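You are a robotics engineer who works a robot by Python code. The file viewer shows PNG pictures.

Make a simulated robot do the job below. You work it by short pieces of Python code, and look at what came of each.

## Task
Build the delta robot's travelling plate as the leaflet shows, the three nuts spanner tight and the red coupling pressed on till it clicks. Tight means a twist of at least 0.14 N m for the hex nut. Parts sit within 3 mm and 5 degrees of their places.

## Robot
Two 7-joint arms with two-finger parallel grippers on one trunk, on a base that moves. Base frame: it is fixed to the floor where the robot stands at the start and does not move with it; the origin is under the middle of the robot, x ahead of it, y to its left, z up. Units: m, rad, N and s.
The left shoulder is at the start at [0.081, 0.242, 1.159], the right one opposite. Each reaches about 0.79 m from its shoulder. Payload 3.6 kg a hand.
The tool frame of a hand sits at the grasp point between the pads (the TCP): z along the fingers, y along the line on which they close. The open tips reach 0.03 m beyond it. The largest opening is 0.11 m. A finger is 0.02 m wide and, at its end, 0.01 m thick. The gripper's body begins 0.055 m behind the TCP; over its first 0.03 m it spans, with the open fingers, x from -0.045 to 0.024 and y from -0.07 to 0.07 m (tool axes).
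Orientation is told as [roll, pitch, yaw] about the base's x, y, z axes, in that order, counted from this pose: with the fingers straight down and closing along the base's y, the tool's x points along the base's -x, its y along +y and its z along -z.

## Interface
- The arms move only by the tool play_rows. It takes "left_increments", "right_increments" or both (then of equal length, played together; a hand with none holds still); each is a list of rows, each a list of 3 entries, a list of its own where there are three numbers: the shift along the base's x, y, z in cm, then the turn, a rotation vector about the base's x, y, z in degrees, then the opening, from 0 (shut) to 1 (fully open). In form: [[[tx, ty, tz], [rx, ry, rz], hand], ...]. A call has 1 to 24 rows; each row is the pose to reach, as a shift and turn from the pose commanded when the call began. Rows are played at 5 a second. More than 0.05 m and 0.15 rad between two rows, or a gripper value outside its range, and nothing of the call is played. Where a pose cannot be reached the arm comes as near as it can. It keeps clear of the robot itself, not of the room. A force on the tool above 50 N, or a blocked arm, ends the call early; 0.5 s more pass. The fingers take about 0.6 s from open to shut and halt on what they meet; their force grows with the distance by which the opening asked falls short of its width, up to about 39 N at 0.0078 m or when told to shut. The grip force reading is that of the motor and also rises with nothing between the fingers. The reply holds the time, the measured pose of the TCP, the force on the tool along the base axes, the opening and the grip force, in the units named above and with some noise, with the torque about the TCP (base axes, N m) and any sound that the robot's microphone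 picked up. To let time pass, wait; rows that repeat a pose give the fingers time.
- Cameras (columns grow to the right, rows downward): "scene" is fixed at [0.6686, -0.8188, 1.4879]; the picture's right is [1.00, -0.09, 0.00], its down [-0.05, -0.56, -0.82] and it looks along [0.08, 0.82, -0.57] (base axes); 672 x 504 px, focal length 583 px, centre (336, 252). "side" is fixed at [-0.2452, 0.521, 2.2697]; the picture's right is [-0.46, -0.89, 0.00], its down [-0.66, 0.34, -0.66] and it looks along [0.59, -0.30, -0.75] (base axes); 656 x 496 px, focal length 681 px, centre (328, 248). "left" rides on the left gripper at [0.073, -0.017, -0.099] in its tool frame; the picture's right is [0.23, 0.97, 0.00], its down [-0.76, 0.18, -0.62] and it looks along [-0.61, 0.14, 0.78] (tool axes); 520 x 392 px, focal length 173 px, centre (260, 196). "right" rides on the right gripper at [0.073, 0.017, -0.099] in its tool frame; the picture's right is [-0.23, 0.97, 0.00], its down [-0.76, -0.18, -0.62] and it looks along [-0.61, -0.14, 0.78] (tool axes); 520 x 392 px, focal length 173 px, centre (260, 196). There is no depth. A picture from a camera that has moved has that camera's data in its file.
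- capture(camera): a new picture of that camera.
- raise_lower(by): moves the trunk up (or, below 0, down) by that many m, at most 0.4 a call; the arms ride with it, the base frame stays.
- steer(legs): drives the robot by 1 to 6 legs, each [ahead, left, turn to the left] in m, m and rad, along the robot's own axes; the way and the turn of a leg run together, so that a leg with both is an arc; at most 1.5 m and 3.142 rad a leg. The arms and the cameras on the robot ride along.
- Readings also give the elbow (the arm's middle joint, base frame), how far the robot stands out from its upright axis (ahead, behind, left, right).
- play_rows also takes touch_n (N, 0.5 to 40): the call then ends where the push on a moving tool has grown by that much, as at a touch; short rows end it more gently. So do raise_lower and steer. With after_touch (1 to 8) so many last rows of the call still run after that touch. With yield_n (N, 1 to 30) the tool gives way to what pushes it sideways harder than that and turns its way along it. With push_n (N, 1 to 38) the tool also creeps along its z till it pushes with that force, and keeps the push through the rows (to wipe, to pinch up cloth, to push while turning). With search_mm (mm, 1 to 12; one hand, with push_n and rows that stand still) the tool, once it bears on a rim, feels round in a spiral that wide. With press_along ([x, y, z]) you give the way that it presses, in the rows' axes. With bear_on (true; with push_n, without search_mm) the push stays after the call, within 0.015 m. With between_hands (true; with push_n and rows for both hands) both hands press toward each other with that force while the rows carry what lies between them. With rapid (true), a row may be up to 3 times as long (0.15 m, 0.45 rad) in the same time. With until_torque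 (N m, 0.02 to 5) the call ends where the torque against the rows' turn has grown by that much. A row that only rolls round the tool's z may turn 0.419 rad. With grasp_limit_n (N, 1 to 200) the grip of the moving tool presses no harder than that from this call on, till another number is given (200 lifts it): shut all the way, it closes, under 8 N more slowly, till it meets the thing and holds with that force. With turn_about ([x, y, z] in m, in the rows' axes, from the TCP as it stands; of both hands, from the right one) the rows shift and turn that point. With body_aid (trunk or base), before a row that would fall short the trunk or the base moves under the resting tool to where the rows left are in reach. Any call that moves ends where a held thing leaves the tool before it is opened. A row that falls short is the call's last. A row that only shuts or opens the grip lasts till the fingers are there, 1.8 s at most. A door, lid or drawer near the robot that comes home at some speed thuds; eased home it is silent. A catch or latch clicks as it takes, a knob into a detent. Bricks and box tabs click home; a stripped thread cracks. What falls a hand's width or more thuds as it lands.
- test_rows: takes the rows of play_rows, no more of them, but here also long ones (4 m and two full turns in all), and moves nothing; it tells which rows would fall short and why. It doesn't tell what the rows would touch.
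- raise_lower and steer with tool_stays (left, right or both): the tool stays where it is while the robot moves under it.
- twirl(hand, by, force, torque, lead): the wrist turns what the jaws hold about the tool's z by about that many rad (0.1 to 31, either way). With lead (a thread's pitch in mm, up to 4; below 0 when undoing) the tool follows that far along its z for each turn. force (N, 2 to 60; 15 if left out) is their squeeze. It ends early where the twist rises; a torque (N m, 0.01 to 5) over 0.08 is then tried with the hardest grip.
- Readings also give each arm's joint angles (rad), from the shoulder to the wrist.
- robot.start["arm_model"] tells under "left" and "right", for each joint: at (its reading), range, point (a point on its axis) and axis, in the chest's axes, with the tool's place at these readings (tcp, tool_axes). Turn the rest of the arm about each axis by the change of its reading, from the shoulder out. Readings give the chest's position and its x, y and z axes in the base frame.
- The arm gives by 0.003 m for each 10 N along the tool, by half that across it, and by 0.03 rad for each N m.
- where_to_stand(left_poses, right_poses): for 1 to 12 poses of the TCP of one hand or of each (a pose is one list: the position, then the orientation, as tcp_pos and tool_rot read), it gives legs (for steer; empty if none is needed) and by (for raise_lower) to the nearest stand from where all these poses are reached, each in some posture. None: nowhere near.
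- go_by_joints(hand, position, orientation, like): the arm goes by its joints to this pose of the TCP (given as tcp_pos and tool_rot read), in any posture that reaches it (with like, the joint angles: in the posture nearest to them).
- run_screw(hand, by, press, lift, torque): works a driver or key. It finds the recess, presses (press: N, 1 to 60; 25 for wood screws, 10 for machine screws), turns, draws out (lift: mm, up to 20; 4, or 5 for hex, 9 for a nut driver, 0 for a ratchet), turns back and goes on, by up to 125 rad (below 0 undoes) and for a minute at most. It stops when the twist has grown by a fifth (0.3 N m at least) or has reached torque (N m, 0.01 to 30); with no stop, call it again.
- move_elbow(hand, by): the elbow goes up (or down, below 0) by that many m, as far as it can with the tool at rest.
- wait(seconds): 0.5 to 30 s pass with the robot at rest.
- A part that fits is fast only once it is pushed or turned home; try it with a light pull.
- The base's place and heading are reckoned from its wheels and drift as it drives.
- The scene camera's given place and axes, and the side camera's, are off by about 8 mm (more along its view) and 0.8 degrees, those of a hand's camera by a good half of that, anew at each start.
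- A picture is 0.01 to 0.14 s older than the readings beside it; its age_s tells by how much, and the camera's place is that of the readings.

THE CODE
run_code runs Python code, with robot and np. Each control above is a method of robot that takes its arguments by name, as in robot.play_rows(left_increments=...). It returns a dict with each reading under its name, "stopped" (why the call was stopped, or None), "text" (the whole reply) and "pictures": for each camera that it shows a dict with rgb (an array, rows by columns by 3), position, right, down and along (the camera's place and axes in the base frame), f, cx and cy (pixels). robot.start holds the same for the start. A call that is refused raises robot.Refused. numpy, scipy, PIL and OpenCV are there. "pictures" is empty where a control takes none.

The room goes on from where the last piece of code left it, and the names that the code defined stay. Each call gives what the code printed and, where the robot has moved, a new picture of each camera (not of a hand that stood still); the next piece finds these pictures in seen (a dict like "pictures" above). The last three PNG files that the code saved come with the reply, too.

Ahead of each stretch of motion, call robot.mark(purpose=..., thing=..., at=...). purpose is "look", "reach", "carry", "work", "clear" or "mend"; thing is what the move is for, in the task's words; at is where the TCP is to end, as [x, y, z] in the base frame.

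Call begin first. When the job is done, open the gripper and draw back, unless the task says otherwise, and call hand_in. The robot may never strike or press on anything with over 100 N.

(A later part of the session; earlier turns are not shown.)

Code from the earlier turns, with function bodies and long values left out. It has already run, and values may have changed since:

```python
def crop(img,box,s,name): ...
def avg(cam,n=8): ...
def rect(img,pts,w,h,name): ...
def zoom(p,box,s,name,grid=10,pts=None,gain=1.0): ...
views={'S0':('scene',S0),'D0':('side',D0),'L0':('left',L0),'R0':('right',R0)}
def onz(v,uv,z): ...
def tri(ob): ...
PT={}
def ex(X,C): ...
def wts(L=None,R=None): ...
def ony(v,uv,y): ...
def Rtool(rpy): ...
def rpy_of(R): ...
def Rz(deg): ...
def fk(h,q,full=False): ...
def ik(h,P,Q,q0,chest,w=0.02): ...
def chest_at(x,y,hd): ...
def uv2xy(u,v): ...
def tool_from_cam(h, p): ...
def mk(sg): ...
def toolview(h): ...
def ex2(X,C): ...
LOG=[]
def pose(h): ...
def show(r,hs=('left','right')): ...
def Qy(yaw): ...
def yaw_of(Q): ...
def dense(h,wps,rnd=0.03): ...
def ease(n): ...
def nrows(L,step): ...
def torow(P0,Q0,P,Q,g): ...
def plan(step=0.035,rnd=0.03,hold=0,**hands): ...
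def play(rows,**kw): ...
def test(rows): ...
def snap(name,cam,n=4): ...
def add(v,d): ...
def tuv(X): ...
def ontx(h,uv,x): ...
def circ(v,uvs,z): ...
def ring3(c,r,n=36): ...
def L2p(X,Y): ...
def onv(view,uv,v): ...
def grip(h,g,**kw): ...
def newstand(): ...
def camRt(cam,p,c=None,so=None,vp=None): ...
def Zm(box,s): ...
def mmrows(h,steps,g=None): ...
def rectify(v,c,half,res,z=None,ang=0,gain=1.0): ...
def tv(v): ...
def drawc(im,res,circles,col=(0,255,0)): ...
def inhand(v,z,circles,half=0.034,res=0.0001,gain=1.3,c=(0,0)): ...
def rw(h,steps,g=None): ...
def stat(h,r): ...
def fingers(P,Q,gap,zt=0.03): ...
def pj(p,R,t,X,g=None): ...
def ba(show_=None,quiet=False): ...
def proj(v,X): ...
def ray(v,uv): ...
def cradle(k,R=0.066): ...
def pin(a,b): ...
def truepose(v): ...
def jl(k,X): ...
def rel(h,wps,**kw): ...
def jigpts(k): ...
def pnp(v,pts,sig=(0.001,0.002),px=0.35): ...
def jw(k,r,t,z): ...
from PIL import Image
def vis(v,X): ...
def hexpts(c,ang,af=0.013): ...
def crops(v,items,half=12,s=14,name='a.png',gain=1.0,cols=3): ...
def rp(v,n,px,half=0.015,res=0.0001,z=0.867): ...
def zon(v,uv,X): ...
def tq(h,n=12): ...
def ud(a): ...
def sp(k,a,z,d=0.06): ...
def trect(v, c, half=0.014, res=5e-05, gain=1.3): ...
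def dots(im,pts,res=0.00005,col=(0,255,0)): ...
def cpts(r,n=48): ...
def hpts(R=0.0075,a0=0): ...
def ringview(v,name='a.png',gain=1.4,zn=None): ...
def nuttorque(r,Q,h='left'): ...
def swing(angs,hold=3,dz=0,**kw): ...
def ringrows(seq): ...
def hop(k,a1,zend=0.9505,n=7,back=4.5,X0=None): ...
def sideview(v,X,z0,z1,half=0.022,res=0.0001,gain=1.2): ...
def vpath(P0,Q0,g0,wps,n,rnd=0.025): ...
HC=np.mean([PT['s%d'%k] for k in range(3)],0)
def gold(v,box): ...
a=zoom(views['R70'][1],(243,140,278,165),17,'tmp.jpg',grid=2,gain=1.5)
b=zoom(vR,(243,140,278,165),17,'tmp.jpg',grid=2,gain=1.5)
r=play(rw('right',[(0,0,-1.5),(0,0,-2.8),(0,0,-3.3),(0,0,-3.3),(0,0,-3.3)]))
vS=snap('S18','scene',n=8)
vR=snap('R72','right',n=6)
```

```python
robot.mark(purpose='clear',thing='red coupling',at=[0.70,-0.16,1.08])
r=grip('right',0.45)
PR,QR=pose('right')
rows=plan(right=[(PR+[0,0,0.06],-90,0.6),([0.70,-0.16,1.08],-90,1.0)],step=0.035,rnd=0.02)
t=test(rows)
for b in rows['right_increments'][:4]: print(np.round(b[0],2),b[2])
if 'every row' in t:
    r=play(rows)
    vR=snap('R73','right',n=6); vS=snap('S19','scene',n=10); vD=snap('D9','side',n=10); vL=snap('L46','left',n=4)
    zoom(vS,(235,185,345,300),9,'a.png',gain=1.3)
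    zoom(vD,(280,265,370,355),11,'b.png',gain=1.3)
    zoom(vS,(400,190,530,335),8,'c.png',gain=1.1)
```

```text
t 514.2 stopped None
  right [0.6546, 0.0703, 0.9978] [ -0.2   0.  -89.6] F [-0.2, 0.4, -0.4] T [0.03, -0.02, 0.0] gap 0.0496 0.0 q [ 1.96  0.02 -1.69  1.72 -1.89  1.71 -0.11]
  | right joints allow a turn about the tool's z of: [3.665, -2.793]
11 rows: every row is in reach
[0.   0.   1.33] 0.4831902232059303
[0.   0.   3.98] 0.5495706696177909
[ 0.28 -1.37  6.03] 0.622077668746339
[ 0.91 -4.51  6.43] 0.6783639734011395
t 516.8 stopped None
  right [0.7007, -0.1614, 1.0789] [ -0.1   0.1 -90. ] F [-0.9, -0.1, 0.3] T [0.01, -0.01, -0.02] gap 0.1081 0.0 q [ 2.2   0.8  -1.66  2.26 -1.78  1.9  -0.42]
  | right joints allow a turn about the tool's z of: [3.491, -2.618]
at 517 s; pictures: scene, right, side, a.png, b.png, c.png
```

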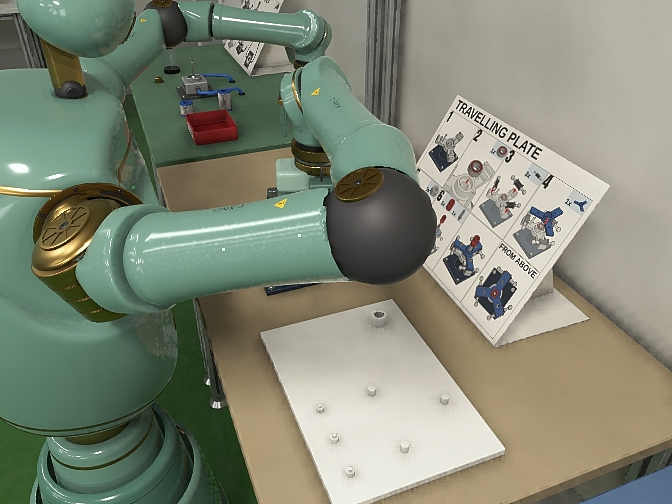

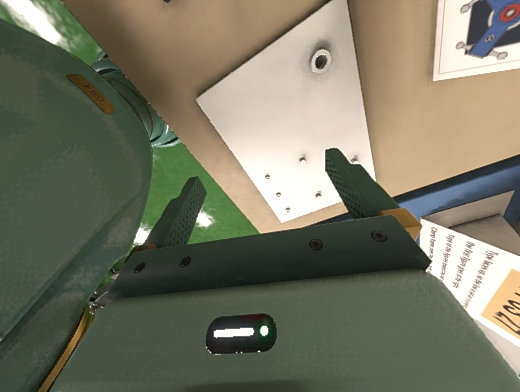

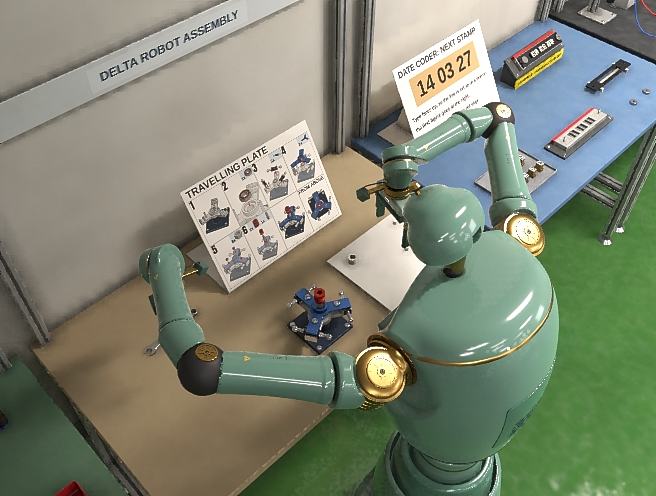

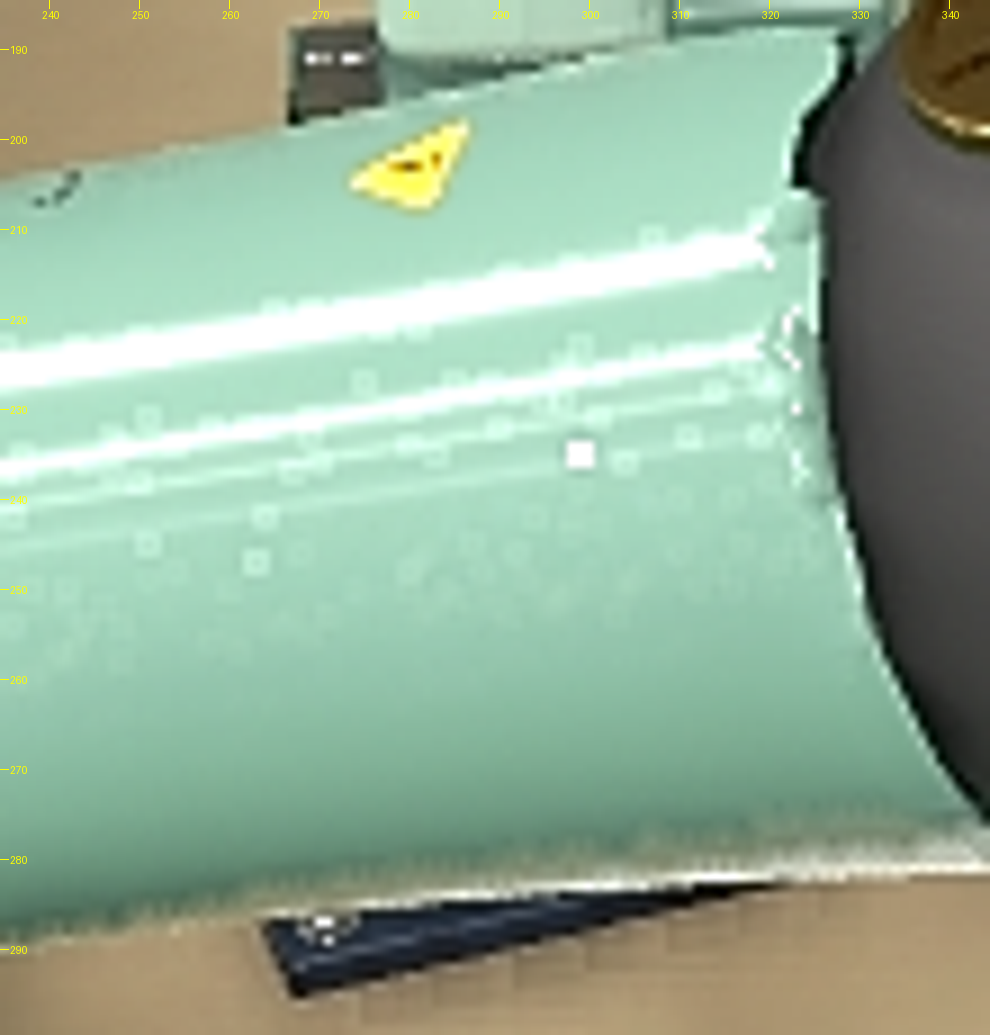

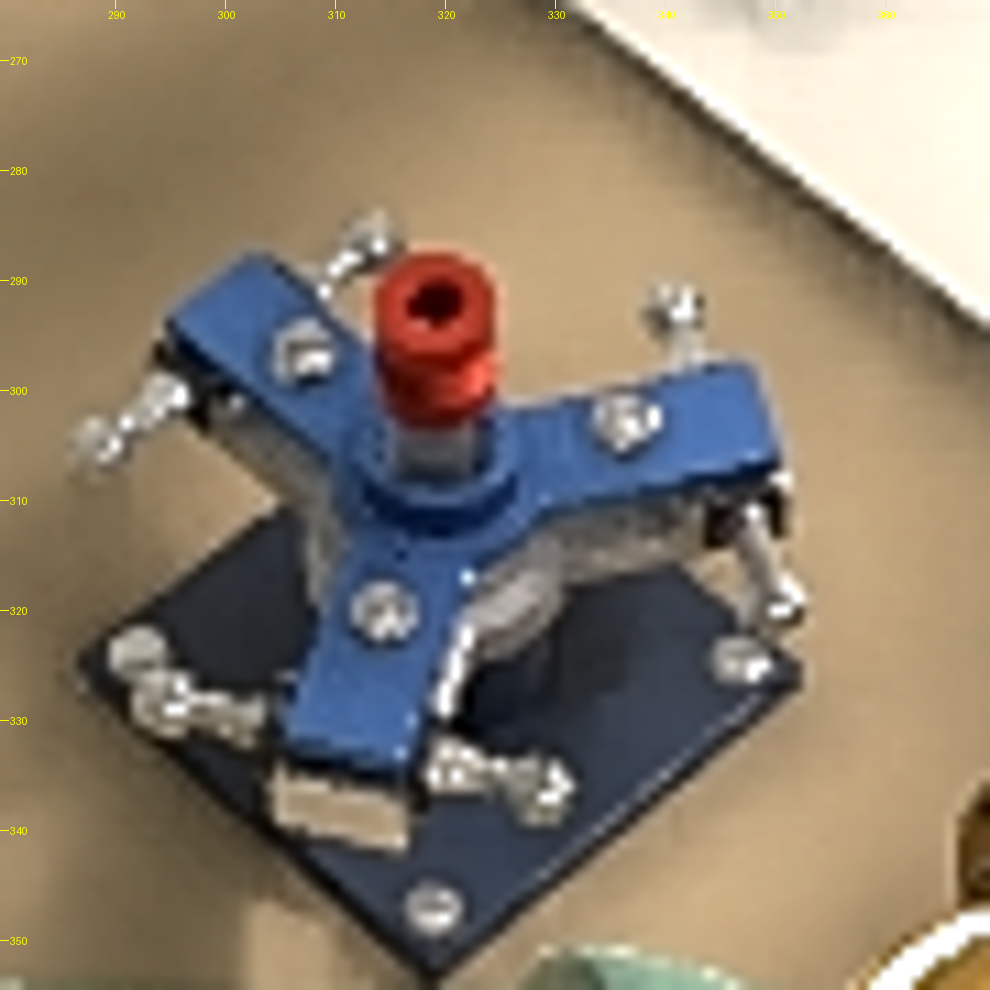

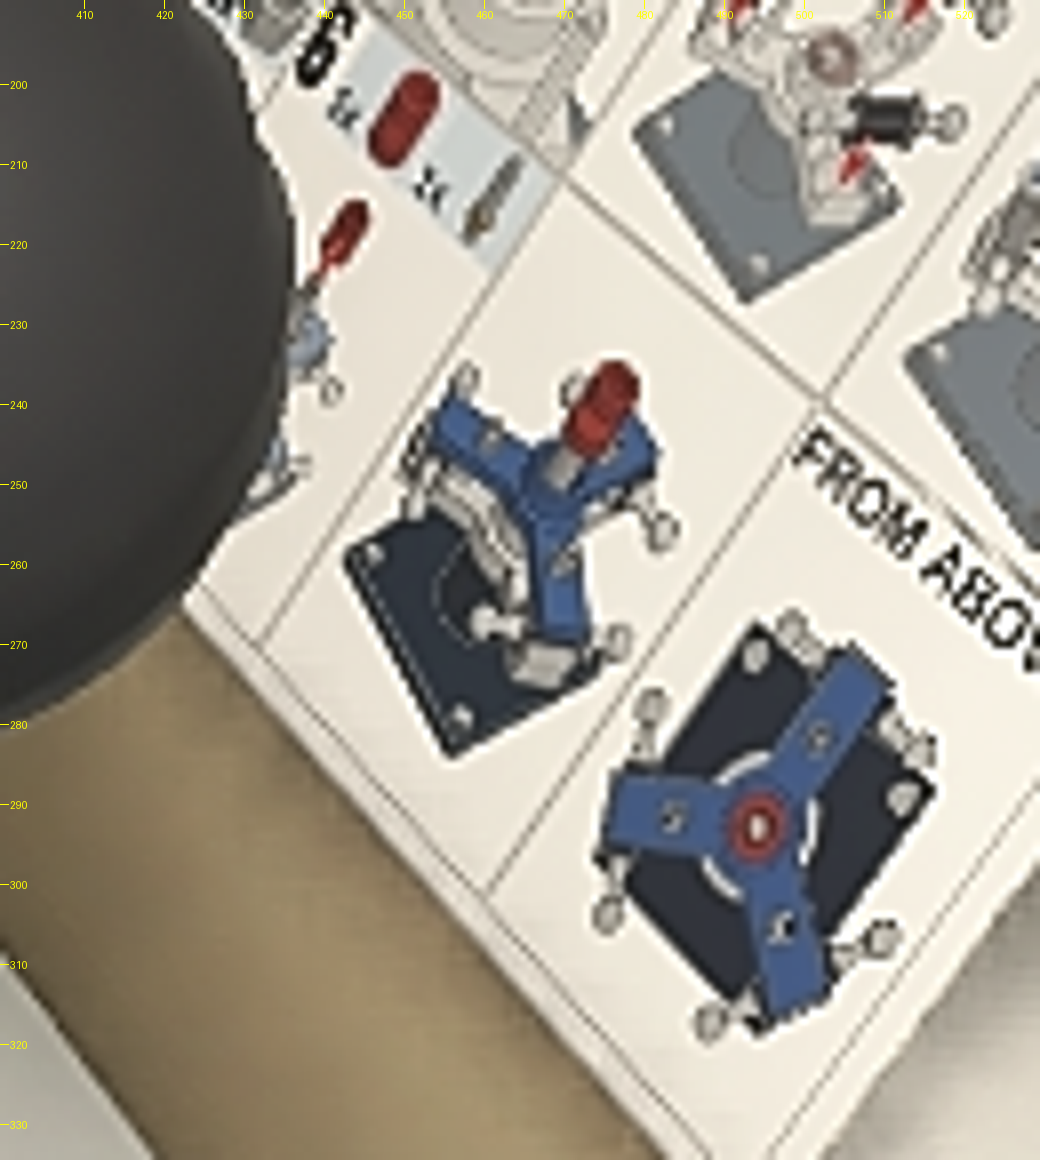

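```python
print('coupling top expected',proj('D9',np.array([HC[0],HC[1],0.9928])),'seen (319.0,292.0)', onz('D9',(319.0,292.0),0.9928))
print('heard',[(x.get('time_s'),x.get('heard')) for x in LOG if x.get('heard')])
print('ring now',onz('L46',(169.5,46.5),0.8565),'was',PT['ring'],' open end',onz('L46',(215,161),0.855))
a=np.array(Image.fromarray(views['D0'][1]['rgb'])); b=vD['rgb']
Image.fromarray(np.hstack([a,b])).save('a.png')
Image.fromarray(np.hstack([views['S0'][1]['rgb'],vS['rgb']])).save('b.png')
```

```text
coupling top expected [318.8678 291.8977] seen (319.0,292.0) [0.6526 0.0701 0.9928]
heard [(507.8, 'snap')]
ring now [0.847  0.337  0.8565] was [0.8469 0.3375 0.8564]  open end [0.7864 0.4766 0.855 ]
at 517 s; pictures: a.png, b.png
```

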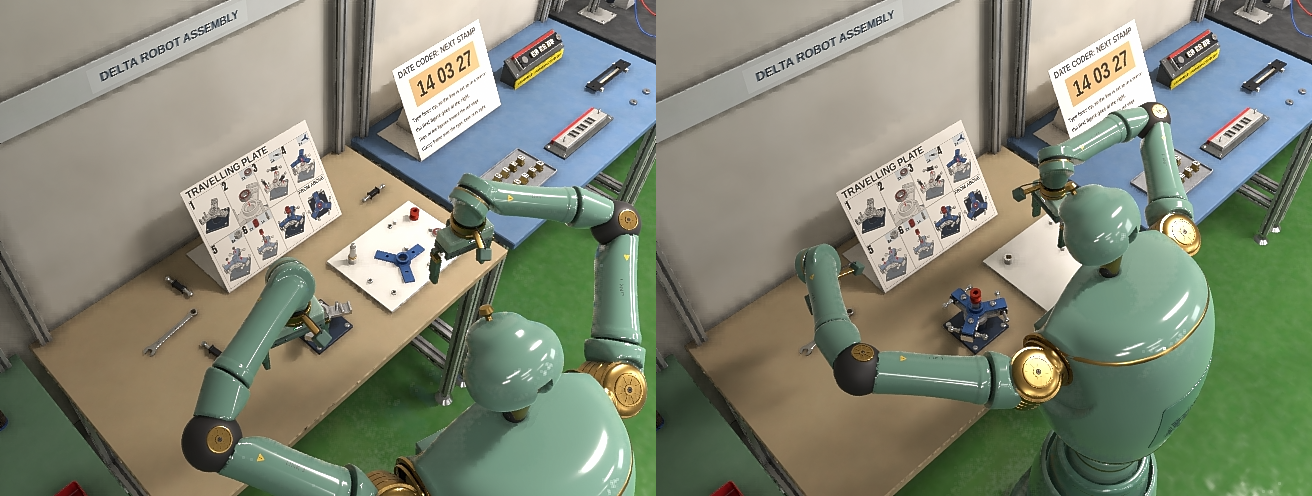

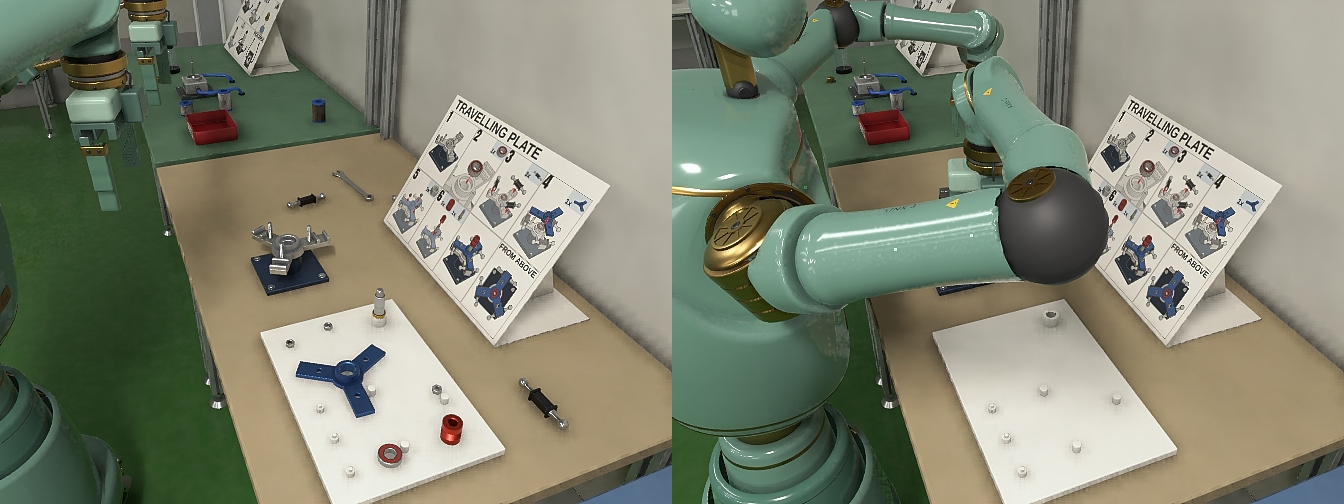

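Request:
hand_in()

```text
Handed in.
```

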